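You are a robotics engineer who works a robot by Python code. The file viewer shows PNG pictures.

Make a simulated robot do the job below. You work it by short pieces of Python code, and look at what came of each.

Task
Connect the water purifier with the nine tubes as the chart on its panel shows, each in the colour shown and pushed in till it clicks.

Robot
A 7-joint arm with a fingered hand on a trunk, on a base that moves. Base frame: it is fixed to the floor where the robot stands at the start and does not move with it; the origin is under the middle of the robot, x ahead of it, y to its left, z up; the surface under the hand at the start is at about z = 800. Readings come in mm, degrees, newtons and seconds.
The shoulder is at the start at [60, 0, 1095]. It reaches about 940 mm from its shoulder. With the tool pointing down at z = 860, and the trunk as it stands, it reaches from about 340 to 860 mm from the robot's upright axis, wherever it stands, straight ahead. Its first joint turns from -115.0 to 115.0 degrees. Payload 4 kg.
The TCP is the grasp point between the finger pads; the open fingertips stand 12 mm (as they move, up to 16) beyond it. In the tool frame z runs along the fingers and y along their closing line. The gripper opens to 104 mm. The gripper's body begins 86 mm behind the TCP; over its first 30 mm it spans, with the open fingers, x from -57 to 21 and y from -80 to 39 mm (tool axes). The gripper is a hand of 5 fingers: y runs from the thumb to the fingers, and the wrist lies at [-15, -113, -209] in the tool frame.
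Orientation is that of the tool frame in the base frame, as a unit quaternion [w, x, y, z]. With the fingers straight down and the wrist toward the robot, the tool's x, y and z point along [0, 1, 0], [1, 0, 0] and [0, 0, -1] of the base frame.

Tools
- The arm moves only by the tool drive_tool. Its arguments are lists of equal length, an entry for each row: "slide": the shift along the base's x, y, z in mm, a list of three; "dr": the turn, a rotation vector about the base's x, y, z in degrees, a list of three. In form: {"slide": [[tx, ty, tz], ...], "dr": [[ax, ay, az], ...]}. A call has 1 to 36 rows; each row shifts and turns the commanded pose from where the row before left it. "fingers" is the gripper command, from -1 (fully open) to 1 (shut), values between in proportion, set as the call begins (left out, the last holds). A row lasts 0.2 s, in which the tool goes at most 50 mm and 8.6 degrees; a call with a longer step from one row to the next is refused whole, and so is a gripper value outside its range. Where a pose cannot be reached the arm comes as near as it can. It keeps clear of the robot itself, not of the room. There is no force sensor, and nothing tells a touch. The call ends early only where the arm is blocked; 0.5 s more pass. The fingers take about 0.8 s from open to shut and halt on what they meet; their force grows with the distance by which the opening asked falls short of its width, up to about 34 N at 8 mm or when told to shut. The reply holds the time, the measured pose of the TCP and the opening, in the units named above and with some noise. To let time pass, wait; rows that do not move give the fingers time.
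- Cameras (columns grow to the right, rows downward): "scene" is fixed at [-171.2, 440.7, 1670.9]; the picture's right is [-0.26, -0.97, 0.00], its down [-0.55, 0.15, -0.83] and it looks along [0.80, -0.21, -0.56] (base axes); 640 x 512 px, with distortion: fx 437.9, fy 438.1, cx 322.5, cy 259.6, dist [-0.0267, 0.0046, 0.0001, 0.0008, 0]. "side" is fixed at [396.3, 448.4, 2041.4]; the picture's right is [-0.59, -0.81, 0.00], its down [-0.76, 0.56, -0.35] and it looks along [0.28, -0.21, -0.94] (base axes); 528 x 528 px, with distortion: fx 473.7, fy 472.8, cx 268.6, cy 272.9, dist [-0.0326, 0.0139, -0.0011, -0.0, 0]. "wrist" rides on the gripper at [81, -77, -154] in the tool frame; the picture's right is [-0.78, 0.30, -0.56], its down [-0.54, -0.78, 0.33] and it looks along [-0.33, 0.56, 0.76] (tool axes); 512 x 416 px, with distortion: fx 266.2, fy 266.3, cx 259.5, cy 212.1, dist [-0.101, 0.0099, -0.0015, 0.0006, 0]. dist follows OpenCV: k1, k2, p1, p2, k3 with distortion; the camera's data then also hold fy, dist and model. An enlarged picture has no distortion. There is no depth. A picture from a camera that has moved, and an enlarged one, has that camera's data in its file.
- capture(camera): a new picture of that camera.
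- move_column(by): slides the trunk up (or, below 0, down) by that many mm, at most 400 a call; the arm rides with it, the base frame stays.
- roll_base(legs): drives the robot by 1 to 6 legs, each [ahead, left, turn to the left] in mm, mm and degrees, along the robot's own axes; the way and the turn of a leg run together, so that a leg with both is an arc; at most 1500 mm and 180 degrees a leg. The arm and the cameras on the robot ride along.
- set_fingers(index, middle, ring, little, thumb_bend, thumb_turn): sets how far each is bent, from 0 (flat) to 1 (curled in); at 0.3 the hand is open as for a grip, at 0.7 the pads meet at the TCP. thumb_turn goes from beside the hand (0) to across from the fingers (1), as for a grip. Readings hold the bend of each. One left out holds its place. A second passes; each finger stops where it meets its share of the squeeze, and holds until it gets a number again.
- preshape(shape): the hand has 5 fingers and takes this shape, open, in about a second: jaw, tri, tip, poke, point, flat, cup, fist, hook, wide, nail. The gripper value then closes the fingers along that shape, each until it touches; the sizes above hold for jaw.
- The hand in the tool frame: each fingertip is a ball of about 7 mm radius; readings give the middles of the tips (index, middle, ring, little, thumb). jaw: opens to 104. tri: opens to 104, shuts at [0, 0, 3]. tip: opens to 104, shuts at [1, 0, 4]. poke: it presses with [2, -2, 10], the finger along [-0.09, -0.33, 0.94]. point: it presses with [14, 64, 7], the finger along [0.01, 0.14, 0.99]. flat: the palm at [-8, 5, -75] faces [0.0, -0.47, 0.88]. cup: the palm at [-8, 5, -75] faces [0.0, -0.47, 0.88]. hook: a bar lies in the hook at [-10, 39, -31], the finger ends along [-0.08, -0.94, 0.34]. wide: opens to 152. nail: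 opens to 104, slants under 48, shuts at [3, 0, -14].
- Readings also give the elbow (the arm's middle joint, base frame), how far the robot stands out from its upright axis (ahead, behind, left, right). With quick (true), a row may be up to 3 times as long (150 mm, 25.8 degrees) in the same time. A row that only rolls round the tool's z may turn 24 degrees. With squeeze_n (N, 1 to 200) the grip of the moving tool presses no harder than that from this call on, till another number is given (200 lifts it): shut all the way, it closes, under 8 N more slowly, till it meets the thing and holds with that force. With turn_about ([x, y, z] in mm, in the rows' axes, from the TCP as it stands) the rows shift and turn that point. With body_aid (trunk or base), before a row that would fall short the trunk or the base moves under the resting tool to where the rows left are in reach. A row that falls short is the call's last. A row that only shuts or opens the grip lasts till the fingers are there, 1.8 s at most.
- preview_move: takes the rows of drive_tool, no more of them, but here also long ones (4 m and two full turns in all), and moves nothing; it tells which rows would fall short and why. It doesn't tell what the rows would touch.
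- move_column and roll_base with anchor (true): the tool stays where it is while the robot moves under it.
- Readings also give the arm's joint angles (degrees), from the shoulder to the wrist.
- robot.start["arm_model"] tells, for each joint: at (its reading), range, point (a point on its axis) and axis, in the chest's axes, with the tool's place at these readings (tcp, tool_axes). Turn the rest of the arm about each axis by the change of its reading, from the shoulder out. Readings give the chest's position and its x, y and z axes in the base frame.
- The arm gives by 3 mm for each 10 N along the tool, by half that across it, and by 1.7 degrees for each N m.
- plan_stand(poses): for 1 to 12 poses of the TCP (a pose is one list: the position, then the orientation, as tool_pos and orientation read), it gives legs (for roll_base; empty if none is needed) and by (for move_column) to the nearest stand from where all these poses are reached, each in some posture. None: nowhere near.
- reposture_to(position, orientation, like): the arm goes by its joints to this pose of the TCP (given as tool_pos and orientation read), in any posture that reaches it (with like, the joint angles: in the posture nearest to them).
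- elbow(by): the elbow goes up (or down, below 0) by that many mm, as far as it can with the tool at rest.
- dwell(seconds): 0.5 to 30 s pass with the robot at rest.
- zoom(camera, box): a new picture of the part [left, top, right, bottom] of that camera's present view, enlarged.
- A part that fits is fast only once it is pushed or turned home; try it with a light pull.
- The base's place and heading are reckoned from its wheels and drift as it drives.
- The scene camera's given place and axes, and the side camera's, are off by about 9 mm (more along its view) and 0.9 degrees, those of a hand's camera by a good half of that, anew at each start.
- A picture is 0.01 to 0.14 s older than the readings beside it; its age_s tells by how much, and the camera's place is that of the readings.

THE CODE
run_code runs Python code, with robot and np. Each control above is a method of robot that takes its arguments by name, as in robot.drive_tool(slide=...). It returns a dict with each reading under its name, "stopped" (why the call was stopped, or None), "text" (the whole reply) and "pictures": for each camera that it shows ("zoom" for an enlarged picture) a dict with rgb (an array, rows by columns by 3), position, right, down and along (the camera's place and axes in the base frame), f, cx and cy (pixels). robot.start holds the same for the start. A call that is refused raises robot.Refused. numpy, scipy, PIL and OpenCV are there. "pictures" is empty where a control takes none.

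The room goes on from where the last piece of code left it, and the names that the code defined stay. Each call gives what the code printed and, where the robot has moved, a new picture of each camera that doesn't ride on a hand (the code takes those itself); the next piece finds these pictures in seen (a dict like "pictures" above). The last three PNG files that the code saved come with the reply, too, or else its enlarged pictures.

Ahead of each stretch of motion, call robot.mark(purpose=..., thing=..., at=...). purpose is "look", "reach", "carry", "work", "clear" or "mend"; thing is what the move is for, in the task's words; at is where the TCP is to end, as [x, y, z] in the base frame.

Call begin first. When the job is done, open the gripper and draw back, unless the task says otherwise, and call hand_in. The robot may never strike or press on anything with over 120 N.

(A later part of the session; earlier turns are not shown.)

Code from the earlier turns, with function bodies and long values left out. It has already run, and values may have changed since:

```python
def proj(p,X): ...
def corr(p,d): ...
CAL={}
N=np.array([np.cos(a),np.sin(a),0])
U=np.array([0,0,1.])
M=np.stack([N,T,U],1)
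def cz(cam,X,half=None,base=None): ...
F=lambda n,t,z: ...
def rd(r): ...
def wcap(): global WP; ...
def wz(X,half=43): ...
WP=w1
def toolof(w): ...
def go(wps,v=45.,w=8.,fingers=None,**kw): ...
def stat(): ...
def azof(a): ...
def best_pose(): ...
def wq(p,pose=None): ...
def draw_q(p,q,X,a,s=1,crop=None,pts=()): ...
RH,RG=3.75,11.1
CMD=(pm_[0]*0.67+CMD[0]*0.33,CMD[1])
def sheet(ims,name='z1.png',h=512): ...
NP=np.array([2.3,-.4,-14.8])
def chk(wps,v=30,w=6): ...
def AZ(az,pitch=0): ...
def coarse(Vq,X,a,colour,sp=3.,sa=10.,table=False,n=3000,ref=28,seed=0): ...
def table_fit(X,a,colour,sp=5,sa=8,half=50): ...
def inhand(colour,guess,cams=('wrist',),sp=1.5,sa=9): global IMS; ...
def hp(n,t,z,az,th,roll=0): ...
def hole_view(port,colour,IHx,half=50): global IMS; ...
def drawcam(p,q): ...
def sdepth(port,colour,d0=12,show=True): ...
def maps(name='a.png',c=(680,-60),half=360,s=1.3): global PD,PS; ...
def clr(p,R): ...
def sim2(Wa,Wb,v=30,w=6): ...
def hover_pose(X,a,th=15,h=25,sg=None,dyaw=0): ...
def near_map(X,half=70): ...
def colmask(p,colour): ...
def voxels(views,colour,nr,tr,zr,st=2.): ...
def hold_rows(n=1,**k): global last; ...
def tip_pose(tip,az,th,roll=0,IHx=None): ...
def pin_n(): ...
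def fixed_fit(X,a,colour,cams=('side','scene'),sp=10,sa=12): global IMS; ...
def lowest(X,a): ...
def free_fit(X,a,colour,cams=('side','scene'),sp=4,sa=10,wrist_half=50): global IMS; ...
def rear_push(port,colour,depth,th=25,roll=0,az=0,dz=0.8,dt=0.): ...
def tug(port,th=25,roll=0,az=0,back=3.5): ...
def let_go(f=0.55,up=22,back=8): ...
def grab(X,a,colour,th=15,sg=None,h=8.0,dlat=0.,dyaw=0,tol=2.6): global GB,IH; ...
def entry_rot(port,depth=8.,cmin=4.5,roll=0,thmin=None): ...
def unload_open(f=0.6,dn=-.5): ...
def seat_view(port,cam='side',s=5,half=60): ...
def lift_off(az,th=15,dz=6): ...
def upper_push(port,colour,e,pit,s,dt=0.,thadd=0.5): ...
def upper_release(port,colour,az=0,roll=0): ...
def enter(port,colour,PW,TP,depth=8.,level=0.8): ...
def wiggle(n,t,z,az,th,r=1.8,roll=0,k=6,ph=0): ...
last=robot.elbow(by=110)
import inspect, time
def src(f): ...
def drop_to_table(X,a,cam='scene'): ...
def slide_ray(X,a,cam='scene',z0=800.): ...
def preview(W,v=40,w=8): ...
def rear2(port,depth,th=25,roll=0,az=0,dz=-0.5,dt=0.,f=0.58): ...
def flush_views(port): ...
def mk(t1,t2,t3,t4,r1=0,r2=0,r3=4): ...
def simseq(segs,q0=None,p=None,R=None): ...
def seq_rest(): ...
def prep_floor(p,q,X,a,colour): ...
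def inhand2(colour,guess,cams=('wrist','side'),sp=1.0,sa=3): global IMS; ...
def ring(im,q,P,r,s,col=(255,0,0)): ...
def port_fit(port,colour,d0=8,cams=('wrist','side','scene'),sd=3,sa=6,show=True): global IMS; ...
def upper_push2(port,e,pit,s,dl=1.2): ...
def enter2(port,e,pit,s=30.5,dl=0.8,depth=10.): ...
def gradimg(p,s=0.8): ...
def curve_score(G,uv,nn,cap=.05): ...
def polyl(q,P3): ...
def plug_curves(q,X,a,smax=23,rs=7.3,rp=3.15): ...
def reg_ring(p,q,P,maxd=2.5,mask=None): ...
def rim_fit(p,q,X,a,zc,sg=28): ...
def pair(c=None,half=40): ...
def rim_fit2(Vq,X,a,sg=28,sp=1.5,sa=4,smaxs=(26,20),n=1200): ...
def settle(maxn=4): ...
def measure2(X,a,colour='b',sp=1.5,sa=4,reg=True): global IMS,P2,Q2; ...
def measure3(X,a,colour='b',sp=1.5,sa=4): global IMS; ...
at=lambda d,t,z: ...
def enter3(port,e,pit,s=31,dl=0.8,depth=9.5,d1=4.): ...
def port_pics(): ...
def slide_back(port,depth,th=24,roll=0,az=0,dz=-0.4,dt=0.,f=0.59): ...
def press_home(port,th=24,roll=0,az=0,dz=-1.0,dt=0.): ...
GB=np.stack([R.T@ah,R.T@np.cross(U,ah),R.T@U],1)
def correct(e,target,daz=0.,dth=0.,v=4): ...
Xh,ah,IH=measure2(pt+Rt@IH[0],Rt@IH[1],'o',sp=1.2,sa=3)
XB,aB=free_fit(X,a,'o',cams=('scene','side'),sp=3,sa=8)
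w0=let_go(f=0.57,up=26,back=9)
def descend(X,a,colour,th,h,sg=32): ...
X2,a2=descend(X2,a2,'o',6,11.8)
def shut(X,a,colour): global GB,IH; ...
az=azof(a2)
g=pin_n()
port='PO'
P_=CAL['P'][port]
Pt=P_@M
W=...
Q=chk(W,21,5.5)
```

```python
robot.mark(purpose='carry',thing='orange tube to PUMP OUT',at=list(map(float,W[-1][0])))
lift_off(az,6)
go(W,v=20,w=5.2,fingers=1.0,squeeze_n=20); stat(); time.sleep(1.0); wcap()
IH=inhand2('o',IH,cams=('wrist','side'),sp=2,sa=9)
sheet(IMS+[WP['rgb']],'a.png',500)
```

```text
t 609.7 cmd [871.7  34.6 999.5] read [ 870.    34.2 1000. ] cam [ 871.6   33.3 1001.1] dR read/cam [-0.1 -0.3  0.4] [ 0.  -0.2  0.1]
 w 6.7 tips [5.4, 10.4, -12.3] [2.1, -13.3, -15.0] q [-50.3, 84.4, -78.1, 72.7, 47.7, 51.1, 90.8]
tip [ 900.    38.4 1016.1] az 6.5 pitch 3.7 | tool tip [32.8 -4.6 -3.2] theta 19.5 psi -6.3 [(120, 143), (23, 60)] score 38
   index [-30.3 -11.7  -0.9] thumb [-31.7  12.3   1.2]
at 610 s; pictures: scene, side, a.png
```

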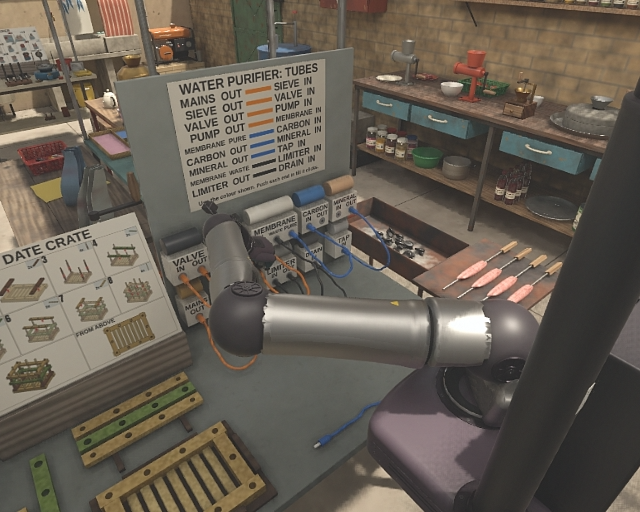

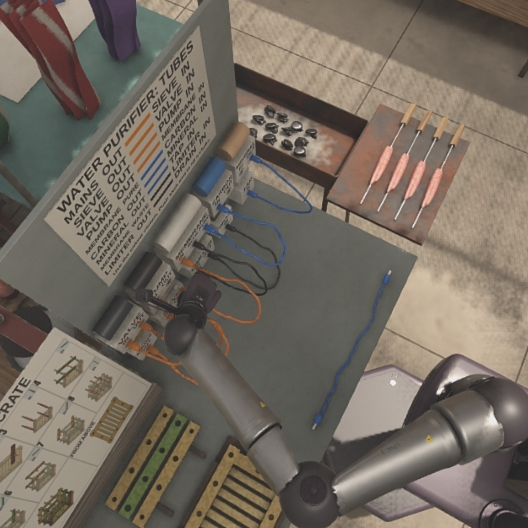

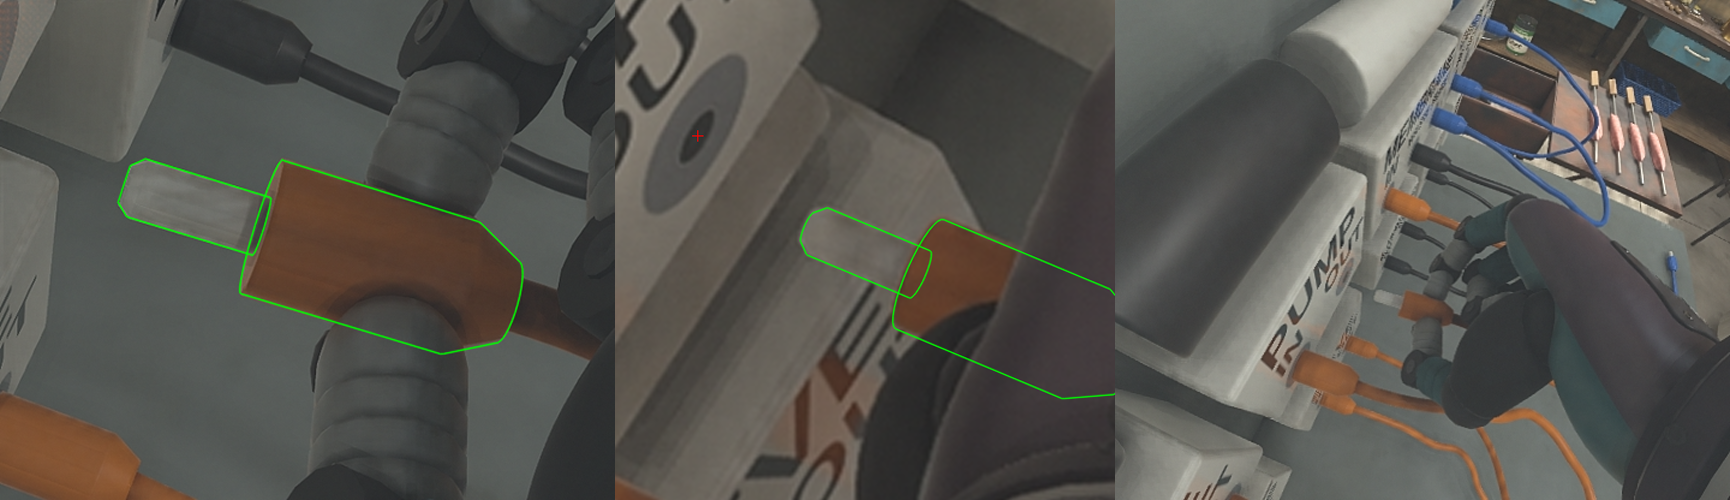

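```python
eaz,eth,pit=entry_rot(port,depth=10,cmin=5.5,roll=2,thmin=23); sl=np.tan(np.radians(pit))
w=tip_pose(P_+F(-6.2,0.,-6*sl-.5),eaz,eth,2); go([w],v=7,w=4); stat(); time.sleep(1.0); wcap(); pt,Rt=best_pose()
Xh,ah,IH=measure2(pt+Rt@IH[0],Rt@IH[1],'o',sp=1.2,sa=3); sheet(IMS,'a.png',700)
```

```text
entry az -6.2 tilt 23.0 plug pitch 3.7 {'cam': 32, 'wrist': 86, 'flange': 38, 'thumb': 19}
t 610.6 cmd [883.3  33.9 998.6] read [882.3  33.3 999.1] cam [883.8  34.2 999.1] dR read/cam [ 0.1 -0.1  0.1] [0.3 0.1 0. ]
 w 6.7 tips [5.4, 10.4, -12.3] [2.1, -13.3, -15.0] q [-46.8, 85.9, -79.5, 65.3, 46.4, 58.5, 98.9]
tip-port [-6.7 -0.8 -2.2] az -1.7 pitch -1.7 [(112, 158), (43, 123)] axis-tips [ 0. -0.  1.] s 30.7
at 611 s; pictures: scene, side, a.png
```

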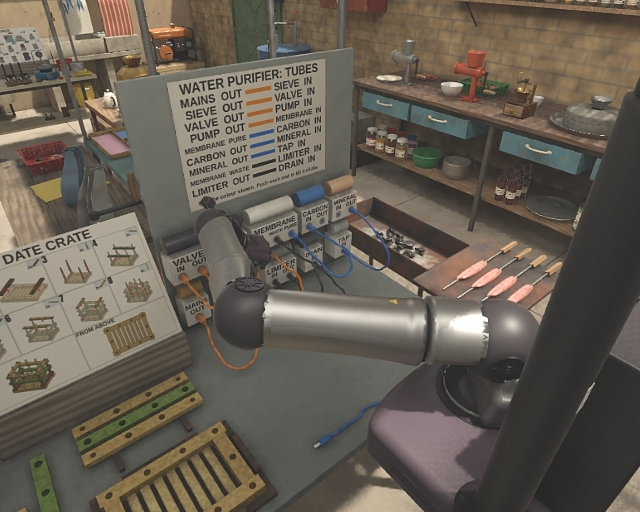

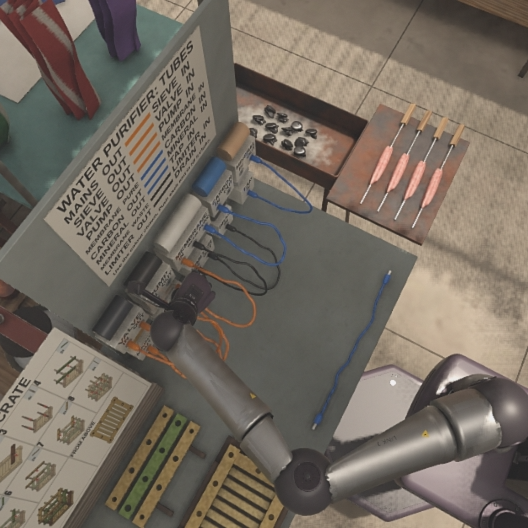

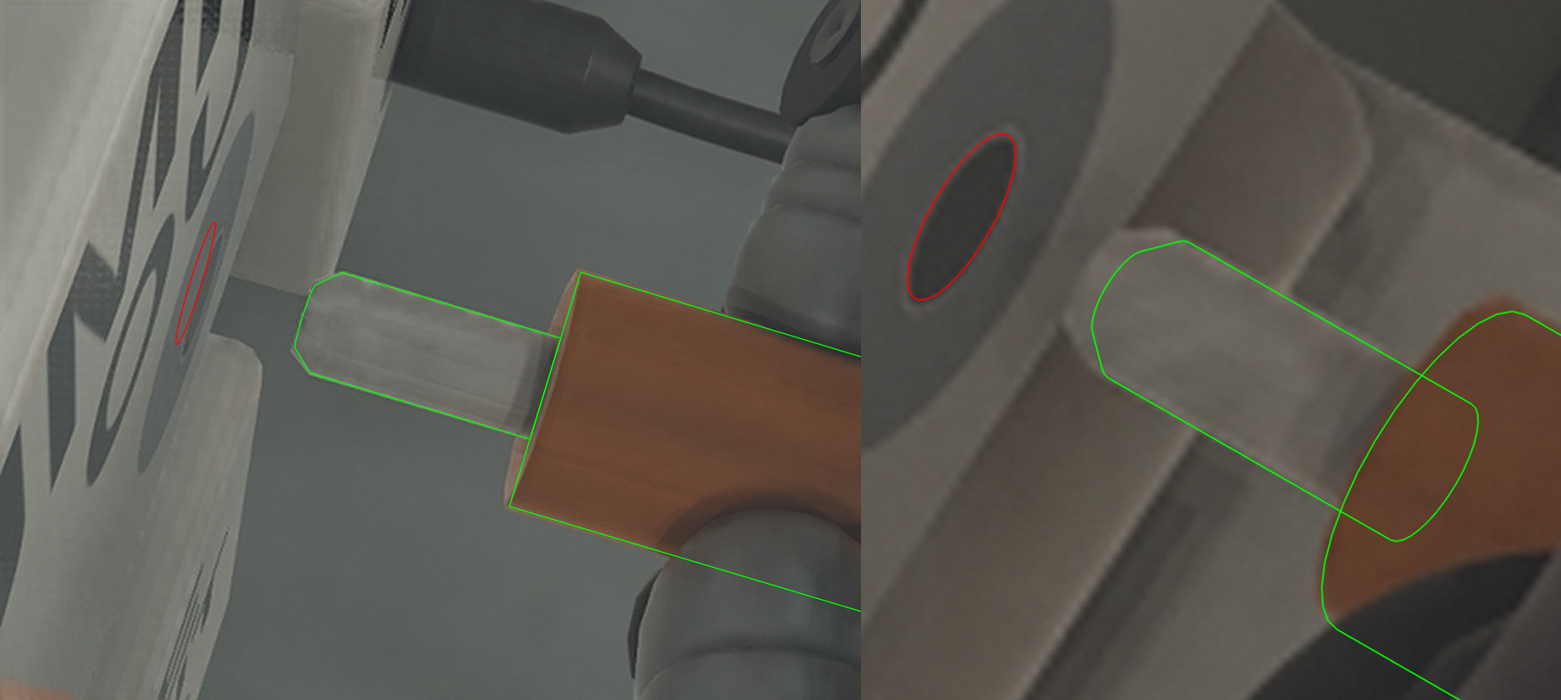

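```python
def refit(X,a,dpx=(0,0),smaxs=(26,20),sp=1.0,sa=3):
    global IMS
    p,p2=pair(); pt,Rt=best_pose(); qa=wq(p,(pt,Rt)); q2=corr(p2,CAL['side']); sc=qa['f']/((P_-qa['position'])@qa['along'])
    q=dict(qa); sh=-(dpx[0]*q['right']+dpx[1]*q['down'])/sc; q['position']=qa['position']+sh; Vq=[(p,q),(p2,q2)]
    Xr,ar,x,s=rim_fit2(Vq,X+sh,a,sp=sp,sa=sa,smaxs=smaxs); ft=np.array(last['fingertips']); mid=(pt+sh+(ft[0]+ft[4])/2@Rt.T)
    print('shift',sh@M,'tip-port',(Xr-P_)@M,'az %.1f pitch %.1f'%(x[3],x[4]),'score %.2f'%s,'axis-tips',((Xr-((Xr-mid)@ar)*ar)-mid)@M)
    im=draw_q(p,q,Xr,ar,2); ring(im,q,P_,RH,2); ring(im,q,P_,RG,2); i2=draw_q(p2,q2,Xr,ar,4); ring(i2,q2,P_,RH,4); u,v=(proj(q2,P_-12*N)*4).astype(int); i2=i2[max(v-320,0):v+320,max(u-320,0):u+320]
    IMS=[im,i2]; return Xr,ar,(Rt.T@(Xr-sh-pt),Rt.T@ar)
Xh,ah,IH=refit(P_+F(-6.4,-.2,0),AZ(0)*np.cos(.06)+U*np.sin(.06),(2.5,4.7)); sheet(IMS,'a.png',700)
```

```text
shift [ 0.4 -0.3  0.2] tip-port [-6.  -0.4 -0.4] az 0.2 pitch 3.4 score 1.80 axis-tips [ 0.  -0.4 -0.1]
at 611 s; pictures: a.png
```

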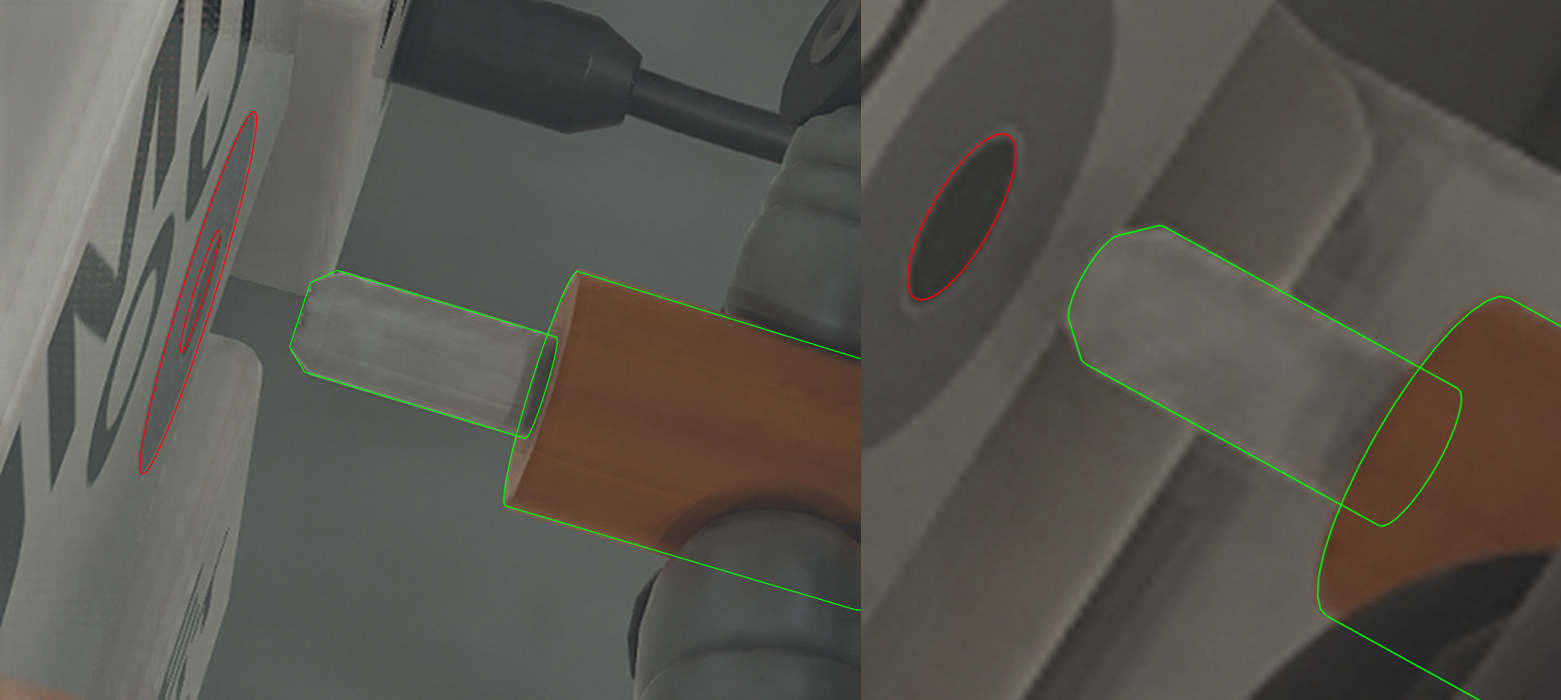

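```python
robot.mark(purpose='work',thing='orange tube into PUMP OUT',at=list(map(float,CMD[0]+N*17)))
ok=enter3(port,np.array([-6.0,-0.2,-0.2]),3.4,dl=0.6,depth=10.8)
sheet(port_pics(),'a.png',650)
```

```text
stage 1 pinch [ 890.1   33.8 1015. ] extra lag [-0.6  0.5 -0.9]
t 611.9 cmd [893.3  34.2 999.1] read [893.1  33.2 999.6] cam [ 894.3   34.  1001.4] dR read/cam [0.3 0.1 0.1] [ 0.2  0.1 -0. ]
 w 6.7 tips [5.4, 10.4, -12.3] [2.1, -13.3, -15.0] q [-45.1, 86.2, -79.6, 62.1, 45.9, 59.7, 99.9]
cam clr 31.2
stage 2 pinch [ 895.2   36.1 1014.8] extra lag [ 1.1 -1.3  0.7]
t 612.9 cmd [ 900.1   34.7 1000.4] read [ 898.7   35.6 1000.2] cam [ 898.9   36.1 1000.3] dR read/cam [ 0.3  0.  -0. ] [ 0.3  0.1 -0.1]
 w 6.8 tips [4.4, 10.1, -12.9] [2.1, -13.3, -15.0] q [-44.1, 86.4, -79.7, 60.2, 45.7, 60.4, 100.6]
at 613 s; pictures: scene, side, a.png
```

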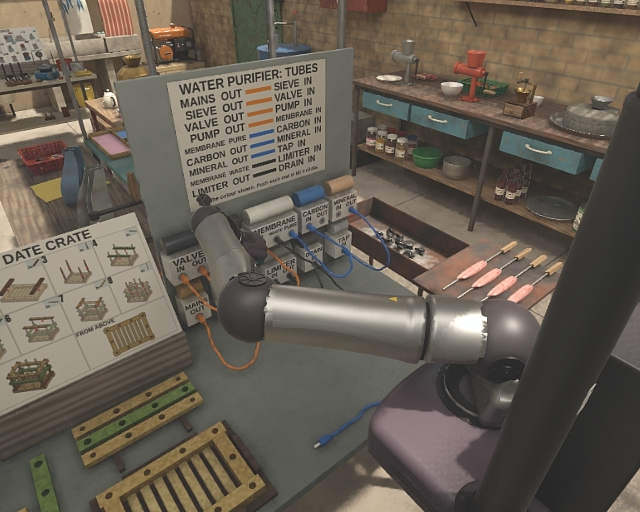

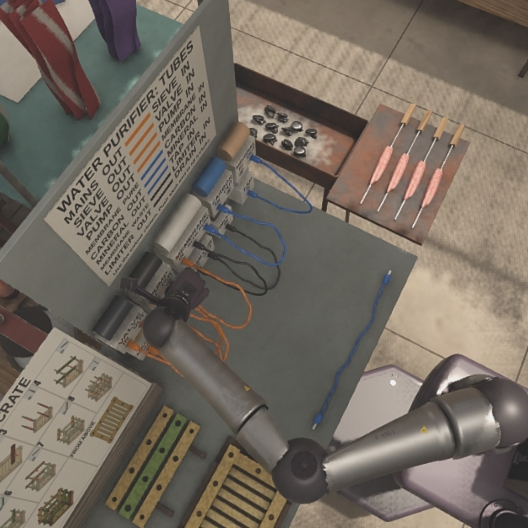

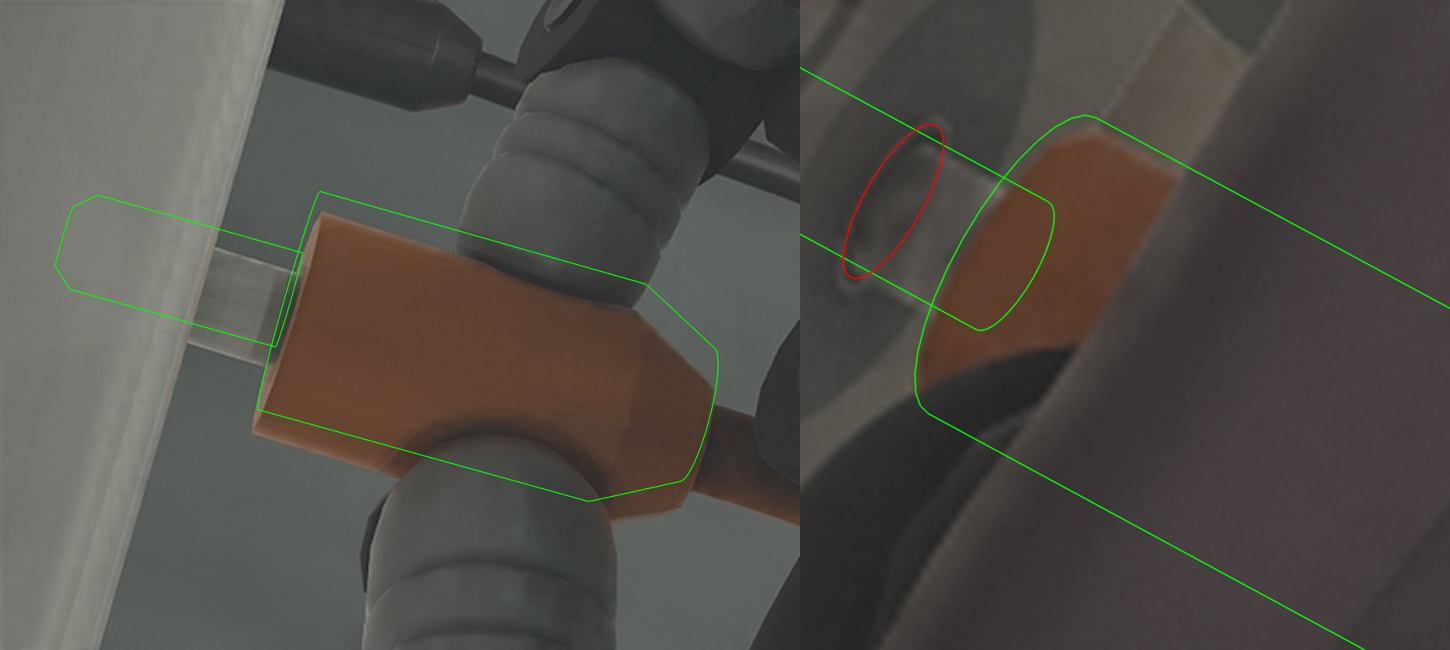

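```python
slide_back(port,8.5,roll=3,az=-1,dt=-0.2,f=0.62)
p=wz(P_-28*N,55); i0=draw_q(p,wq(p,best_pose()),P_+8*N,N)
ims=press_home(port,roll=3,az=-1,dz=-1.2,dt=-0.3)
sheet([i0]+ims[:2],'a.png',500)
```

```text
t 615.0 cmd [ 883.9   34.8 1000.5] read [ 885.1   33.5 1000.2] cam [ 886.7   34.7 1002.6] dR read/cam [ 0.4 -0.1  0.1] [ 0.3 -0.1 -0. ]
 w 22.4 tips [2.8, 17.7, -12.9] [2.8, -19.5, -14.0] q [-47.9, 84.3, -78.3, 69.4, 49.0, 52.6, 92.2]
[ 882.    33.7 1015.8]
t 616.7 cmd [ 883.9   34.8 1000.5] read [ 882.6   34.7 1000.8] cam [ 885.7   33.6 1000.3] dR read/cam [0.3 0.  0.1] [ 0.3  0.1 -0.1]
 w 2.4 tips [3.4, 5.9, -13.7] [1.8, -11.3, -15.4] q [-47.9, 84.4, -78.2, 69.4, 49.0, 52.7, 92.2]
t 617.9 cmd [895.5  34.7 999.7] read [889.9  33.8 998.5] cam [891.4  34.  999.1] dR read/cam [ 0.3  0.  -0.1] [ 0.2  0.1 -0.3]
 w 1.1 tips [3.4, 5.9, -13.7] [2.2, -11.3, -14.8] q [-46.5, 84.9, -78.2, 67.0, 48.6, 53.5, 93.2]
pinch [ 886.8   33.6 1013.2]
at 618 s; pictures: scene, side, a.png
```

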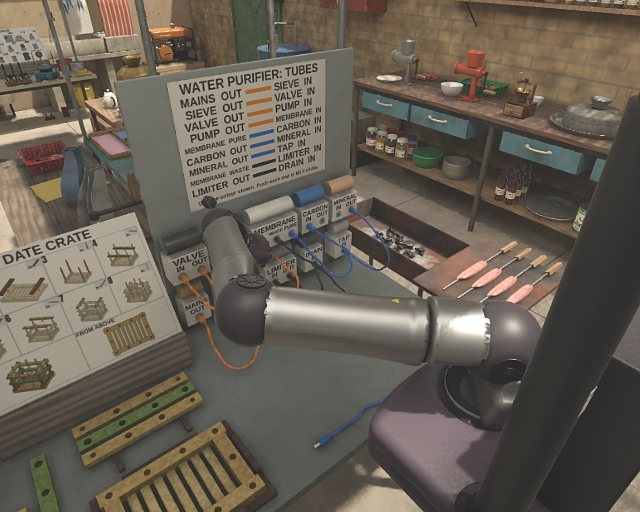

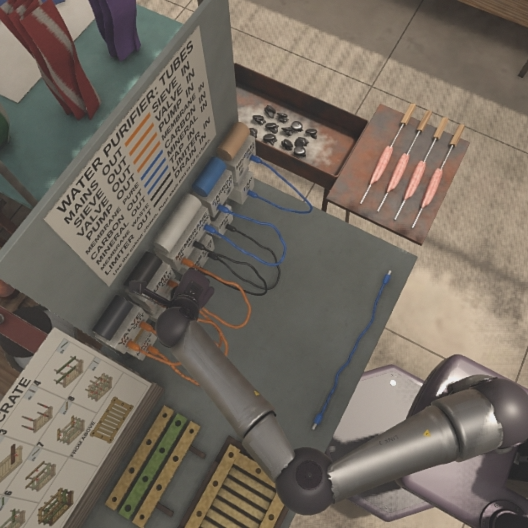

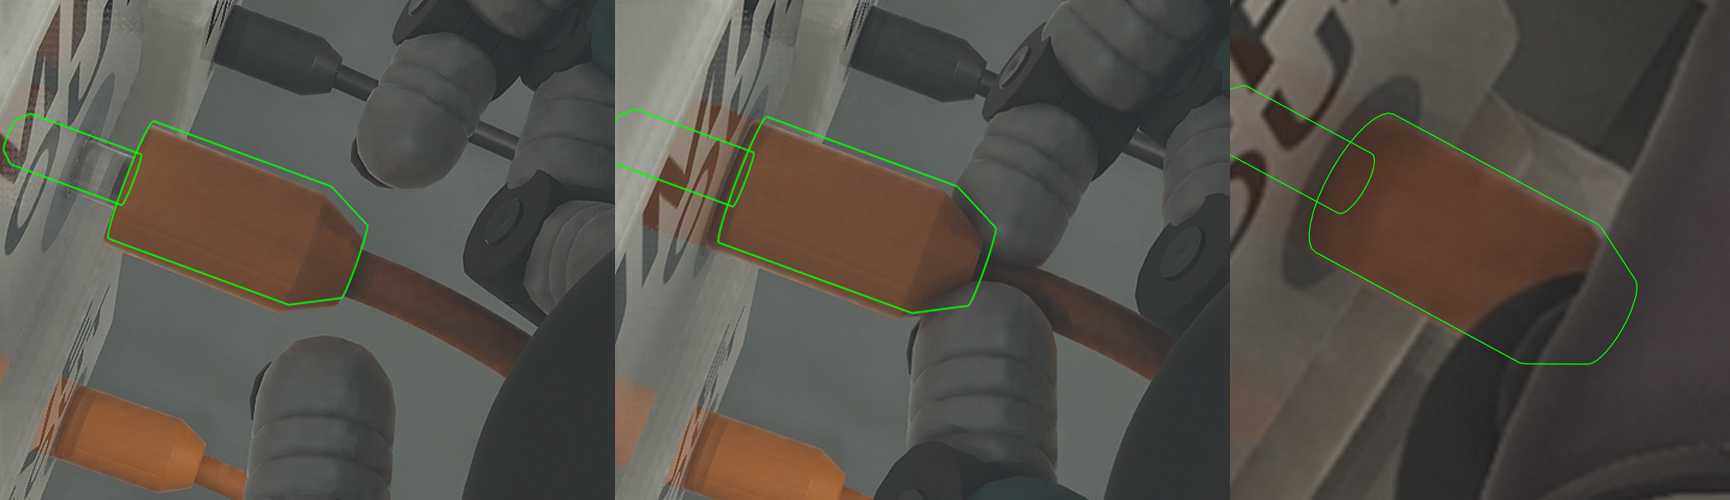

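```python
tug(port); wcap(); ims=flush_views(port)[:2]
XB,aB=fixed_fit(F(467,-335,807.6),AZ(-90),'b',cams=('side',),sp=4,sa=6)
c=pin_n(); g=(XB-32*aB)@M; az=azof(aB)
W=[hp(c[0]-9,c[1],c[2]+26,-1,24,3),hp(828,18,1066,-10,23),hp(725,-70,1070,-35,20),hp(590,-210,1000,-66,17),hp(g[0]+10,g[1]+10,885,az+3,17),hover_pose(XB,aB,18,30,32)]
Q=chk(W,42,8); print(Q[::3]); r=preview(W+[hover_pose(XB,aB,18,8,32)],42,8)
sheet(ims+IMS,'a.png',420)
```

```text
t 618.9 cmd [886.2  34.7 999.7] read [ 888.3   34.6 1000.2] cam [889.5  34.8 999.9] dR read/cam [ 0.5 -0.1 -0. ] [ 0.3 -0.1 -0.1]
 w 0.3 tips [3.4, 5.9, -13.7] [2.2, -11.3, -14.8] q [-47.5, 84.3, -78.1, 68.6, 48.6, 52.8, 92.7]
pulled [-1.8  0.7  1.2]
plug [ 467.9 -334.3  807.6] az -89.1 [(47, 49)] score 32
clearance {'cam': 59, 'wrist': 122, 'flange': 64, 'thumb': 41} end q [-17. 102. -66.  97.  61.  61. 119.] min|J6| 54.0 margin [ 57.  53.  61.  48. 103.  43.  53.] maxstep 5.0
[[-48.3  82.8 -79.1  69.5  47.7  53.9  91.9]
 [-54.7  81.3 -84.9  81.8  42.8  65.3 100. ]
 [-51.4  80.8 -86.4  91.7  41.8  71.5 104.5]
 [-42.8  83.4 -83.3  98.8  44.7  71.1 107.3]
 [-32.1  88.1 -77.8 103.3  50.1  67.7 109.5]
 [-20.5  95.8 -70.  102.   57.7  63.4 113.8]]
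18 every row is in reach
fingertips at the last pose, as now bent (base frame): [[547.0, -80.0, 809.0], [542.0, -54.0, 848.0], [536.0, -37.0, 849.0], [532.0, -25.0, 849.0], [561.0, -71.0, 809.0]]
at 619 s; pictures: scene, side, a.png
```

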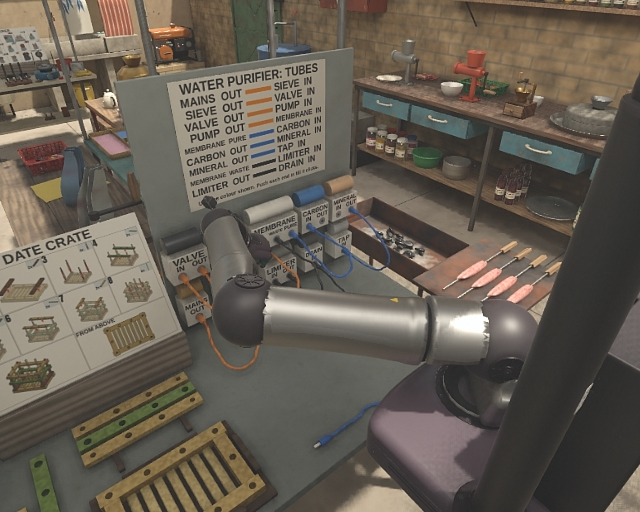

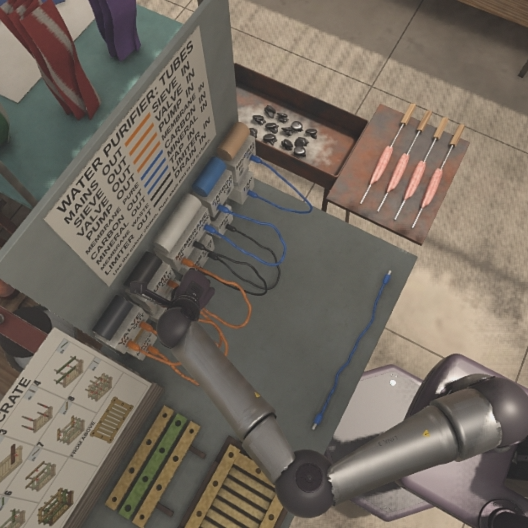

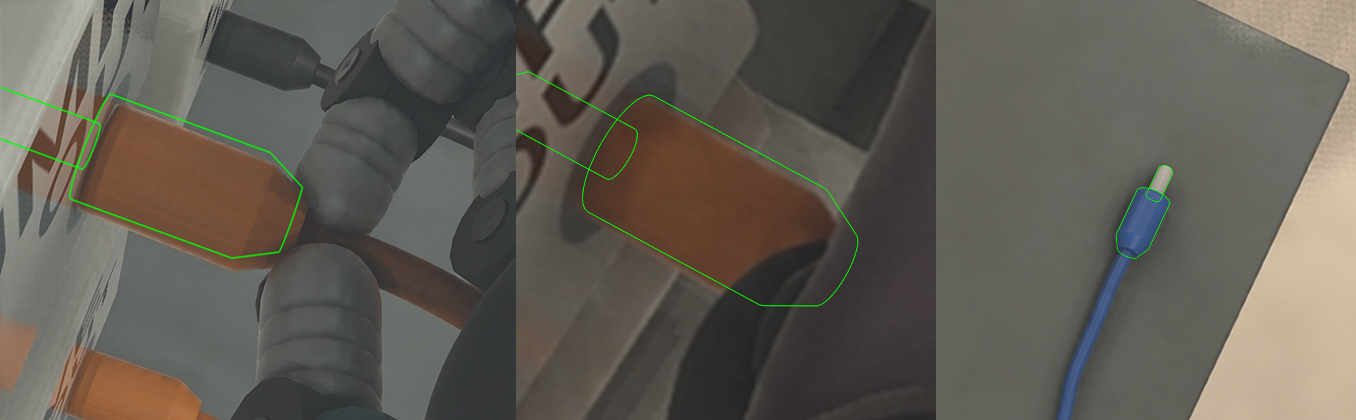

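```python
robot.mark(purpose='clear',thing='orange tube at PUMP OUT',at=list(map(float,W[0][0])))
w0=let_go(f=0.58,up=26,back=9)
robot.mark(purpose='reach',thing='blue tube (CARBON OUT to MINERAL IN), right plug',at=list(map(float,hover_pose(XB,aB,18,8,32)[0])))
go([w0]+W[1:],v=42,w=8); stat(); wcap()
X2,a2,img=table_fit(XB,aB,'b',3,5)
sheet([img,WP['rgb']]+seat_view('PO')[1:],'a.png',480)
print(sdepth('PO','o',14.5)[0],sdepth('MI','o',14.5)[0])
```

```text
t 624.1 cmd [ 467.1 -304.7  815.2] read [ 466.2 -303.8  816.7] cam [ 468.6 -305.6  816.3] dR read/cam [-0.3 -0.2  0.3] [-0.3 -0.2  0.1]
 w 22.3 tips [3.3, 17.5, -13.8] [2.2, -19.1, -14.1] q [-17.3, 101.6, -65.5, 97.3, 61.3, 60.6, 119.2]
plug [ 468.  -334.3  807.6] az -89.4 [(110, 137)] score 31 was [ 467.9 -334.3  807.6] -89.1
  side depth (array([15.2,  0.5, -0. ]), -0.3, [(39, 42)])
  side depth (array([15.1, -0. , -0. ]), -0.0, [(38, 41)])
15.212795794219195 15.065295862749407
at 624 s; pictures: scene, side, a.png
```

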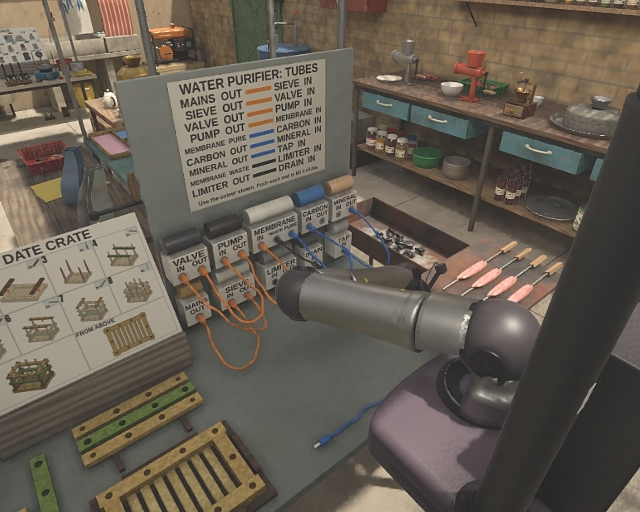

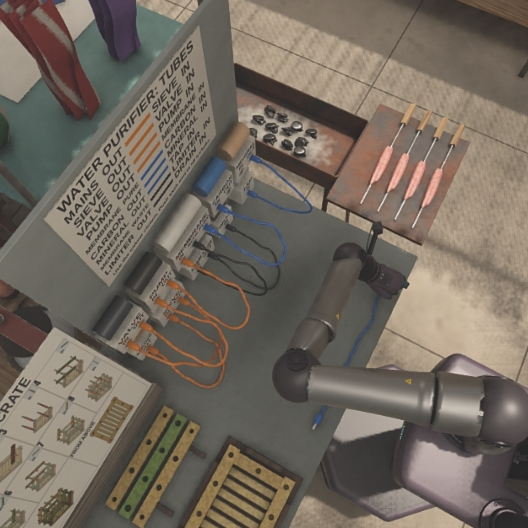

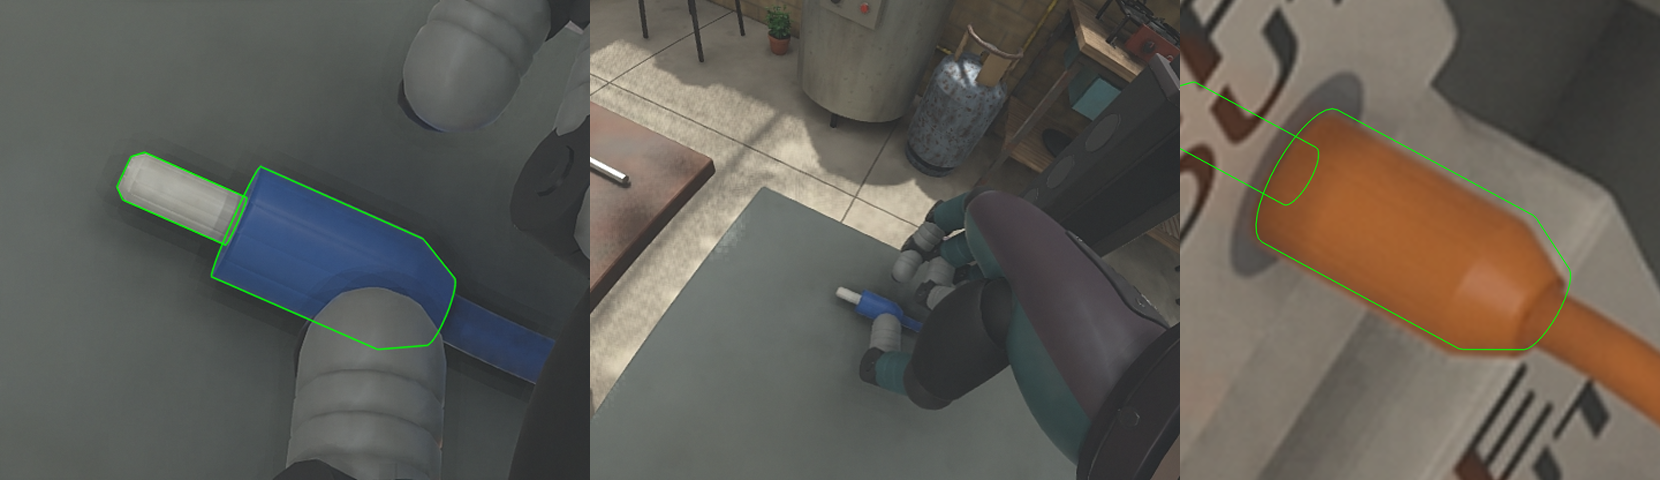

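```python
az=azof(a2); g=(X2-32*a2)@M
r=grab(X2,a2,'b',th=18,sg=32,h=7.7)
port='RI'; P_=CAL['P'][port]; Pt=P_@M
W=[hp(g[0]+12,g[1]+3,845,az+1,21),hp(550,-292,915,-78,29),hp(650,-285,990,-57,34),hp(750,-286,1036,-30,31),hp(826,-297,1029,-9,26),hp(867,Pt[1],1013,0,22)]
Q=chk(W,22,6); print(Q[::5])
sheet(IMS+[WP['rgb']],'a.png',500)
```

```text
down at [ 466.5 -302.   808.4] tips [3.3, 17.5, -13.8] [1.6, -18.3, -14.7]
t 626.9 cmd [ 467.3 -304.7  792.9] read [ 466.1 -305.   792.9] cam [ 467.7 -303.4  793.2] dR read/cam [-0.2 -0.2  0. ] [-0.1 -0.1 -0.1]
 w 12.7 tips [2.8, 12.2, -14.3] [1.9, -14.8, -16.3] q [-16.3, 103.7, -63.8, 94.7, 62.0, 59.8, 121.4]
tip [ 469.  -333.6  807.4] az -87.5 pitch 0.4 | tool tip [32.3 -1.7 -4.6] theta 17.7 psi -2.0 cam lead 36.0 [(119, 142)] score 31
   index [-31.5 -12.8   0.2] thumb [-32.1  14.3   1.9] middle [-52.6   4.4  29.4]
clearance {'cam': 61, 'wrist': 117, 'flange': 72, 'thumb': 52} end q [-12.  79. -67.  67.  53.  34.  58.] min|J6| 33.0 margin [ 79.  52.  65.  53. 103.  53.  48.] maxstep 6.0
[[-17.4 103.  -64.6  95.3  61.2  60.6 121.9]
 [-27.   99.1 -73.3  97.8  55.4  61.5 123.5]
 [-32.4  95.3 -80.   96.3  52.   56.5 116.6]
 [-31.5  87.2 -81.9  92.3  51.8  45.6  97.6]
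 [-20.2  77.9 -72.   79.5  54.1  33.1  68.1]]
at 627 s; pictures: scene, side, a.png
```

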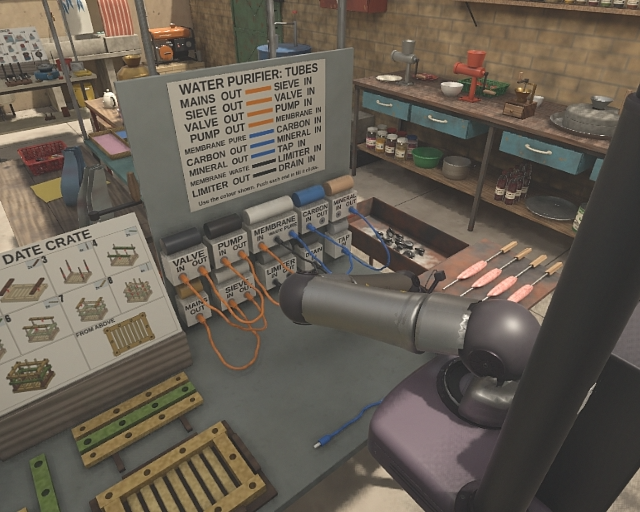

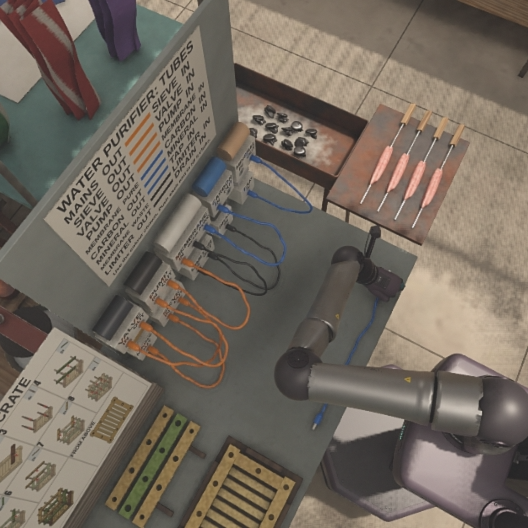

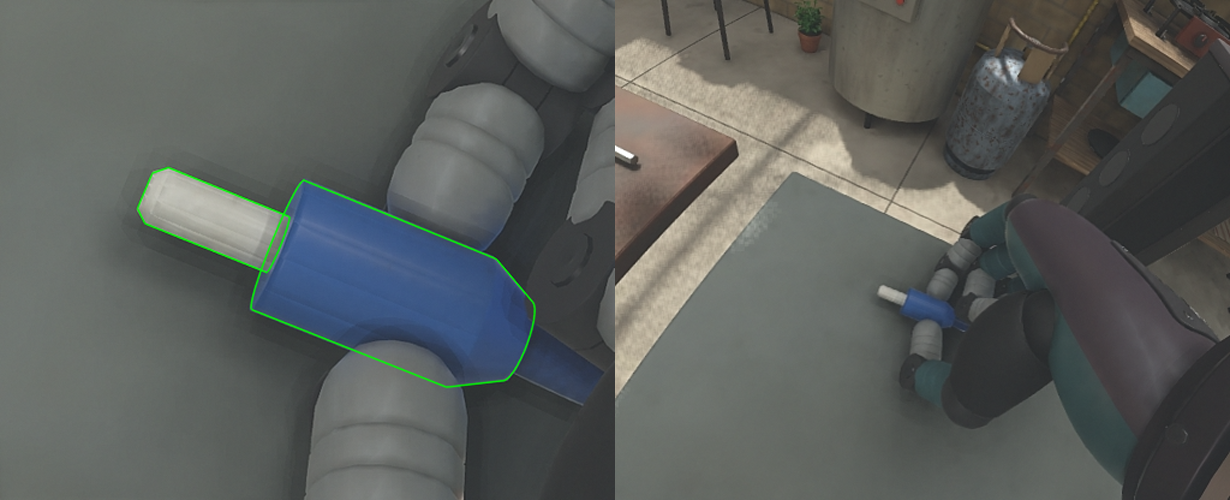

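```python
robot.mark(purpose='carry',thing='blue tube to MINERAL IN',at=list(map(float,W[-1][0])))
lift_off(az,18)
go(W,v=22,w=6,fingers=1.0,squeeze_n=24); stat(); time.sleep(1.0); wcap()
IH=inhand2('b',IH,cams=('wrist','side'),sp=2,sa=9)
sheet(IMS+[WP['rgb']],'a.png',500)
```

```text
t 633.3 cmd [ 870.4 -303.   998.4] read [ 869.3 -303.7  999.1] cam [ 870.3 -303.8 1000. ] dR read/cam [ 0.2 -0.4  0.1] [ 0.2 -0.3 -0.1]
 w 8.2 tips [4.0, 10.3, -13.5] [4.4, -13.9, -15.0] q [-11.9, 78.0, -66.4, 67.8, 54.0, 32.9, 56.6]
tip [ 897.3 -304.3 1018.4] az -6.2 pitch 8.8 | tool tip [32.6  0.8 -7.5] theta 13.3 psi 6.2 [(53, 143), (9, 56)] score 17
   index [-28.  -12.6  -0.8] thumb [-30.6  11.5   0.9]
at 634 s; pictures: scene, side, a.png
```

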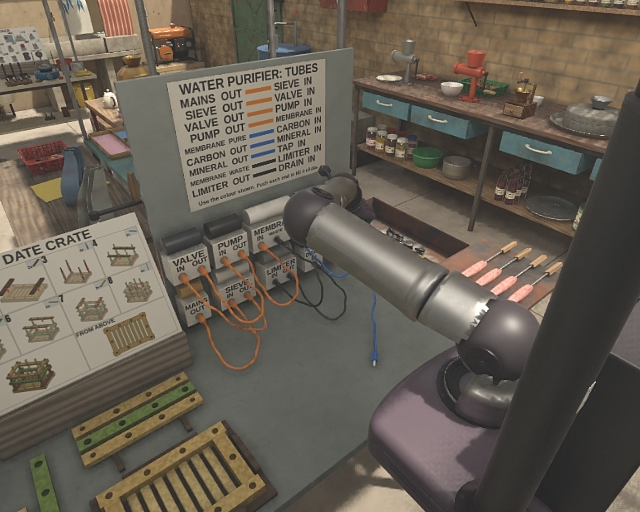

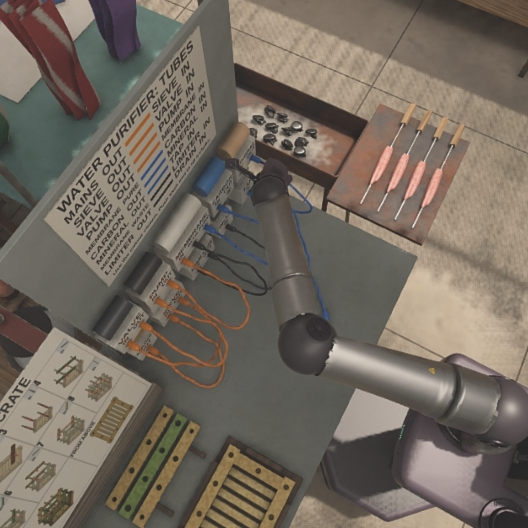

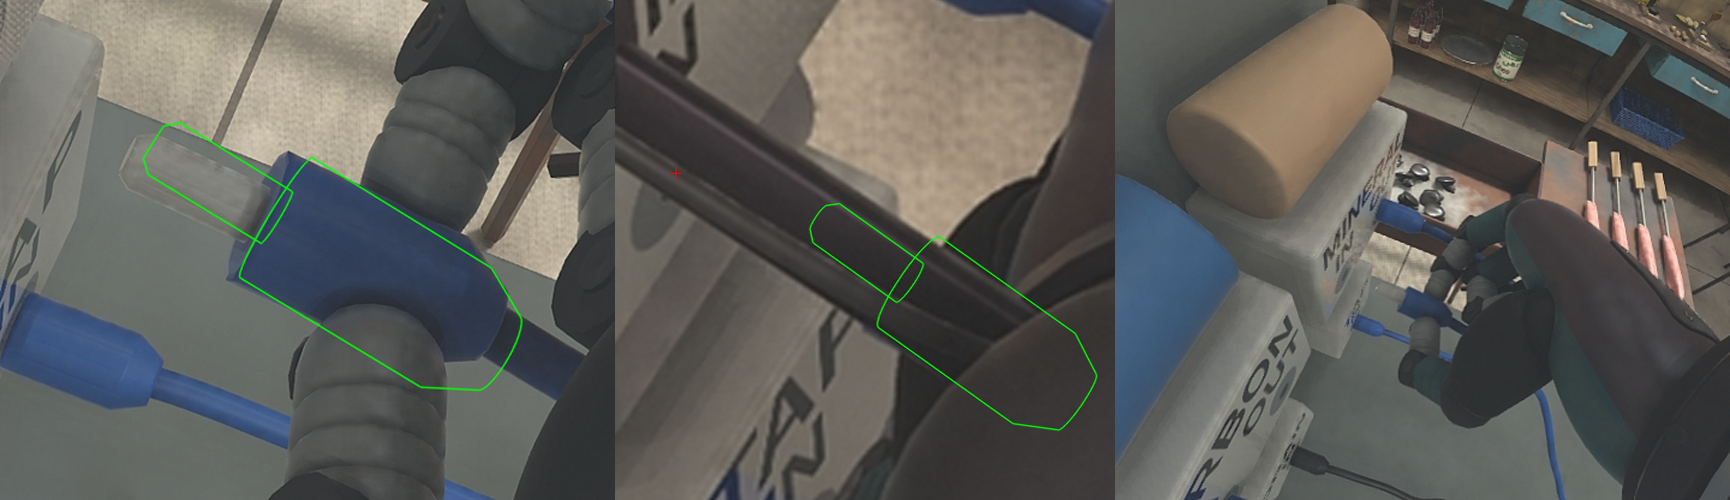

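```python
def wfit(guess,sp=1.2,sa=5,cams=('wrist',),smaxs=(26,20)):
    global IMS
    pt,Rt=best_pose(); X=pt+Rt@guess[0]; a=Rt@guess[1]; Vq=[]
    for cam in cams:
        if cam=='wrist': p=wz(X-18*a,40); Vq.append((p,wq(p,(pt,Rt))))
        else: p=cz(cam,X-12*a,20); Vq.append((p,corr(p,CAL[cam])))
    Xr,ar,x,s=rim_fit2(Vq,X,a,sp=sp,sa=sa,smaxs=smaxs,n=2500); ft=np.array(last['fingertips']); mid=(pt+(ft[0]+ft[4])/2@Rt.T); at_=Rt.T@ar
    print('tip-port',(Xr-P_)@M,'az %.1f pitch %.1f theta %.1f'%(x[3],x[4],np.degrees(np.arctan2(at_[2],at_[0]))),'score %.2f'%s,'axis-tips',((Xr-((Xr-mid)@ar)*ar)-mid)@M,'s %.1f'%((Xr-mid)@ar))
    IMS=[draw_q(p,q,Xr,ar,2) if c=='wrist' else draw_q(p,q,Xr,ar,4,(Xr-10*ar,80)) for c,(p,q) in zip(cams,Vq)]
    return Rt.T@(Xr-pt),at_
a_=np.array([np.cos(.2),0.01,np.sin(.2)]); IH=wfit((np.array([3.8,-1,-13.5])+31.5*a_,a_))
sheet(IMS,'a.png',700)
```

```text
tip-port [-19.4   0.4   2.4] az 1.2 pitch 8.6 theta 13.6 score 0.92 axis-tips [ 0.2 -1.1 -0.8] s 31.1
at 634 s; pictures: a.png
```

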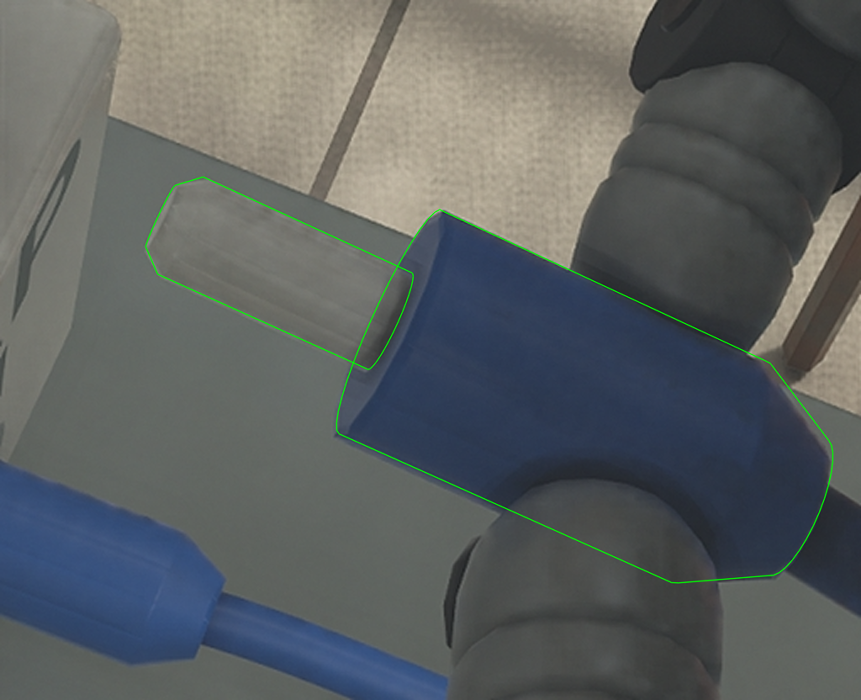

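```python
eaz,eth,pit=entry_rot(port,depth=10,cmin=5.5,roll=-7,thmin=20); sl=np.tan(np.radians(pit))
w=tip_pose(P_+F(-6.5,0.3,-6*sl-.5),eaz,eth,-7); go([w],v=6,w=3.5); stat(); time.sleep(1.0); wcap(); pt,Rt=best_pose()
Xh,ah,IH=refit(pt+Rt@IH[0],Rt@IH[1],(0,0),sp=1.3,sa=3.5); sheet(IMS,'a.png',700)
```

```text
entry az -2.0 tilt 20.0 plug pitch 6.2 {'cam': 27, 'wrist': 76, 'flange': 37, 'thumb': 19}
t 635.1 cmd [ 882.  -304.7  997.1] read [ 882.6 -305.7  998.3] cam [ 883.3 -305.1  996.5] dR read/cam [ 0.4 -0.1  0.3] [ 0.3 -0.1  0.2]
 w 8.2 tips [4.0, 10.3, -13.5] [4.4, -13.9, -15.0] q [-14.0, 84.7, -73.8, 62.8, 49.2, 36.4, 67.0]
shift [0. 0. 0.] tip-port [-5.9  0.1 -0.5] az -0.1 pitch 6.7 score 1.66 axis-tips [ 0.1 -0.9 -0.6]
at 635 s; pictures: scene, side, a.png
```

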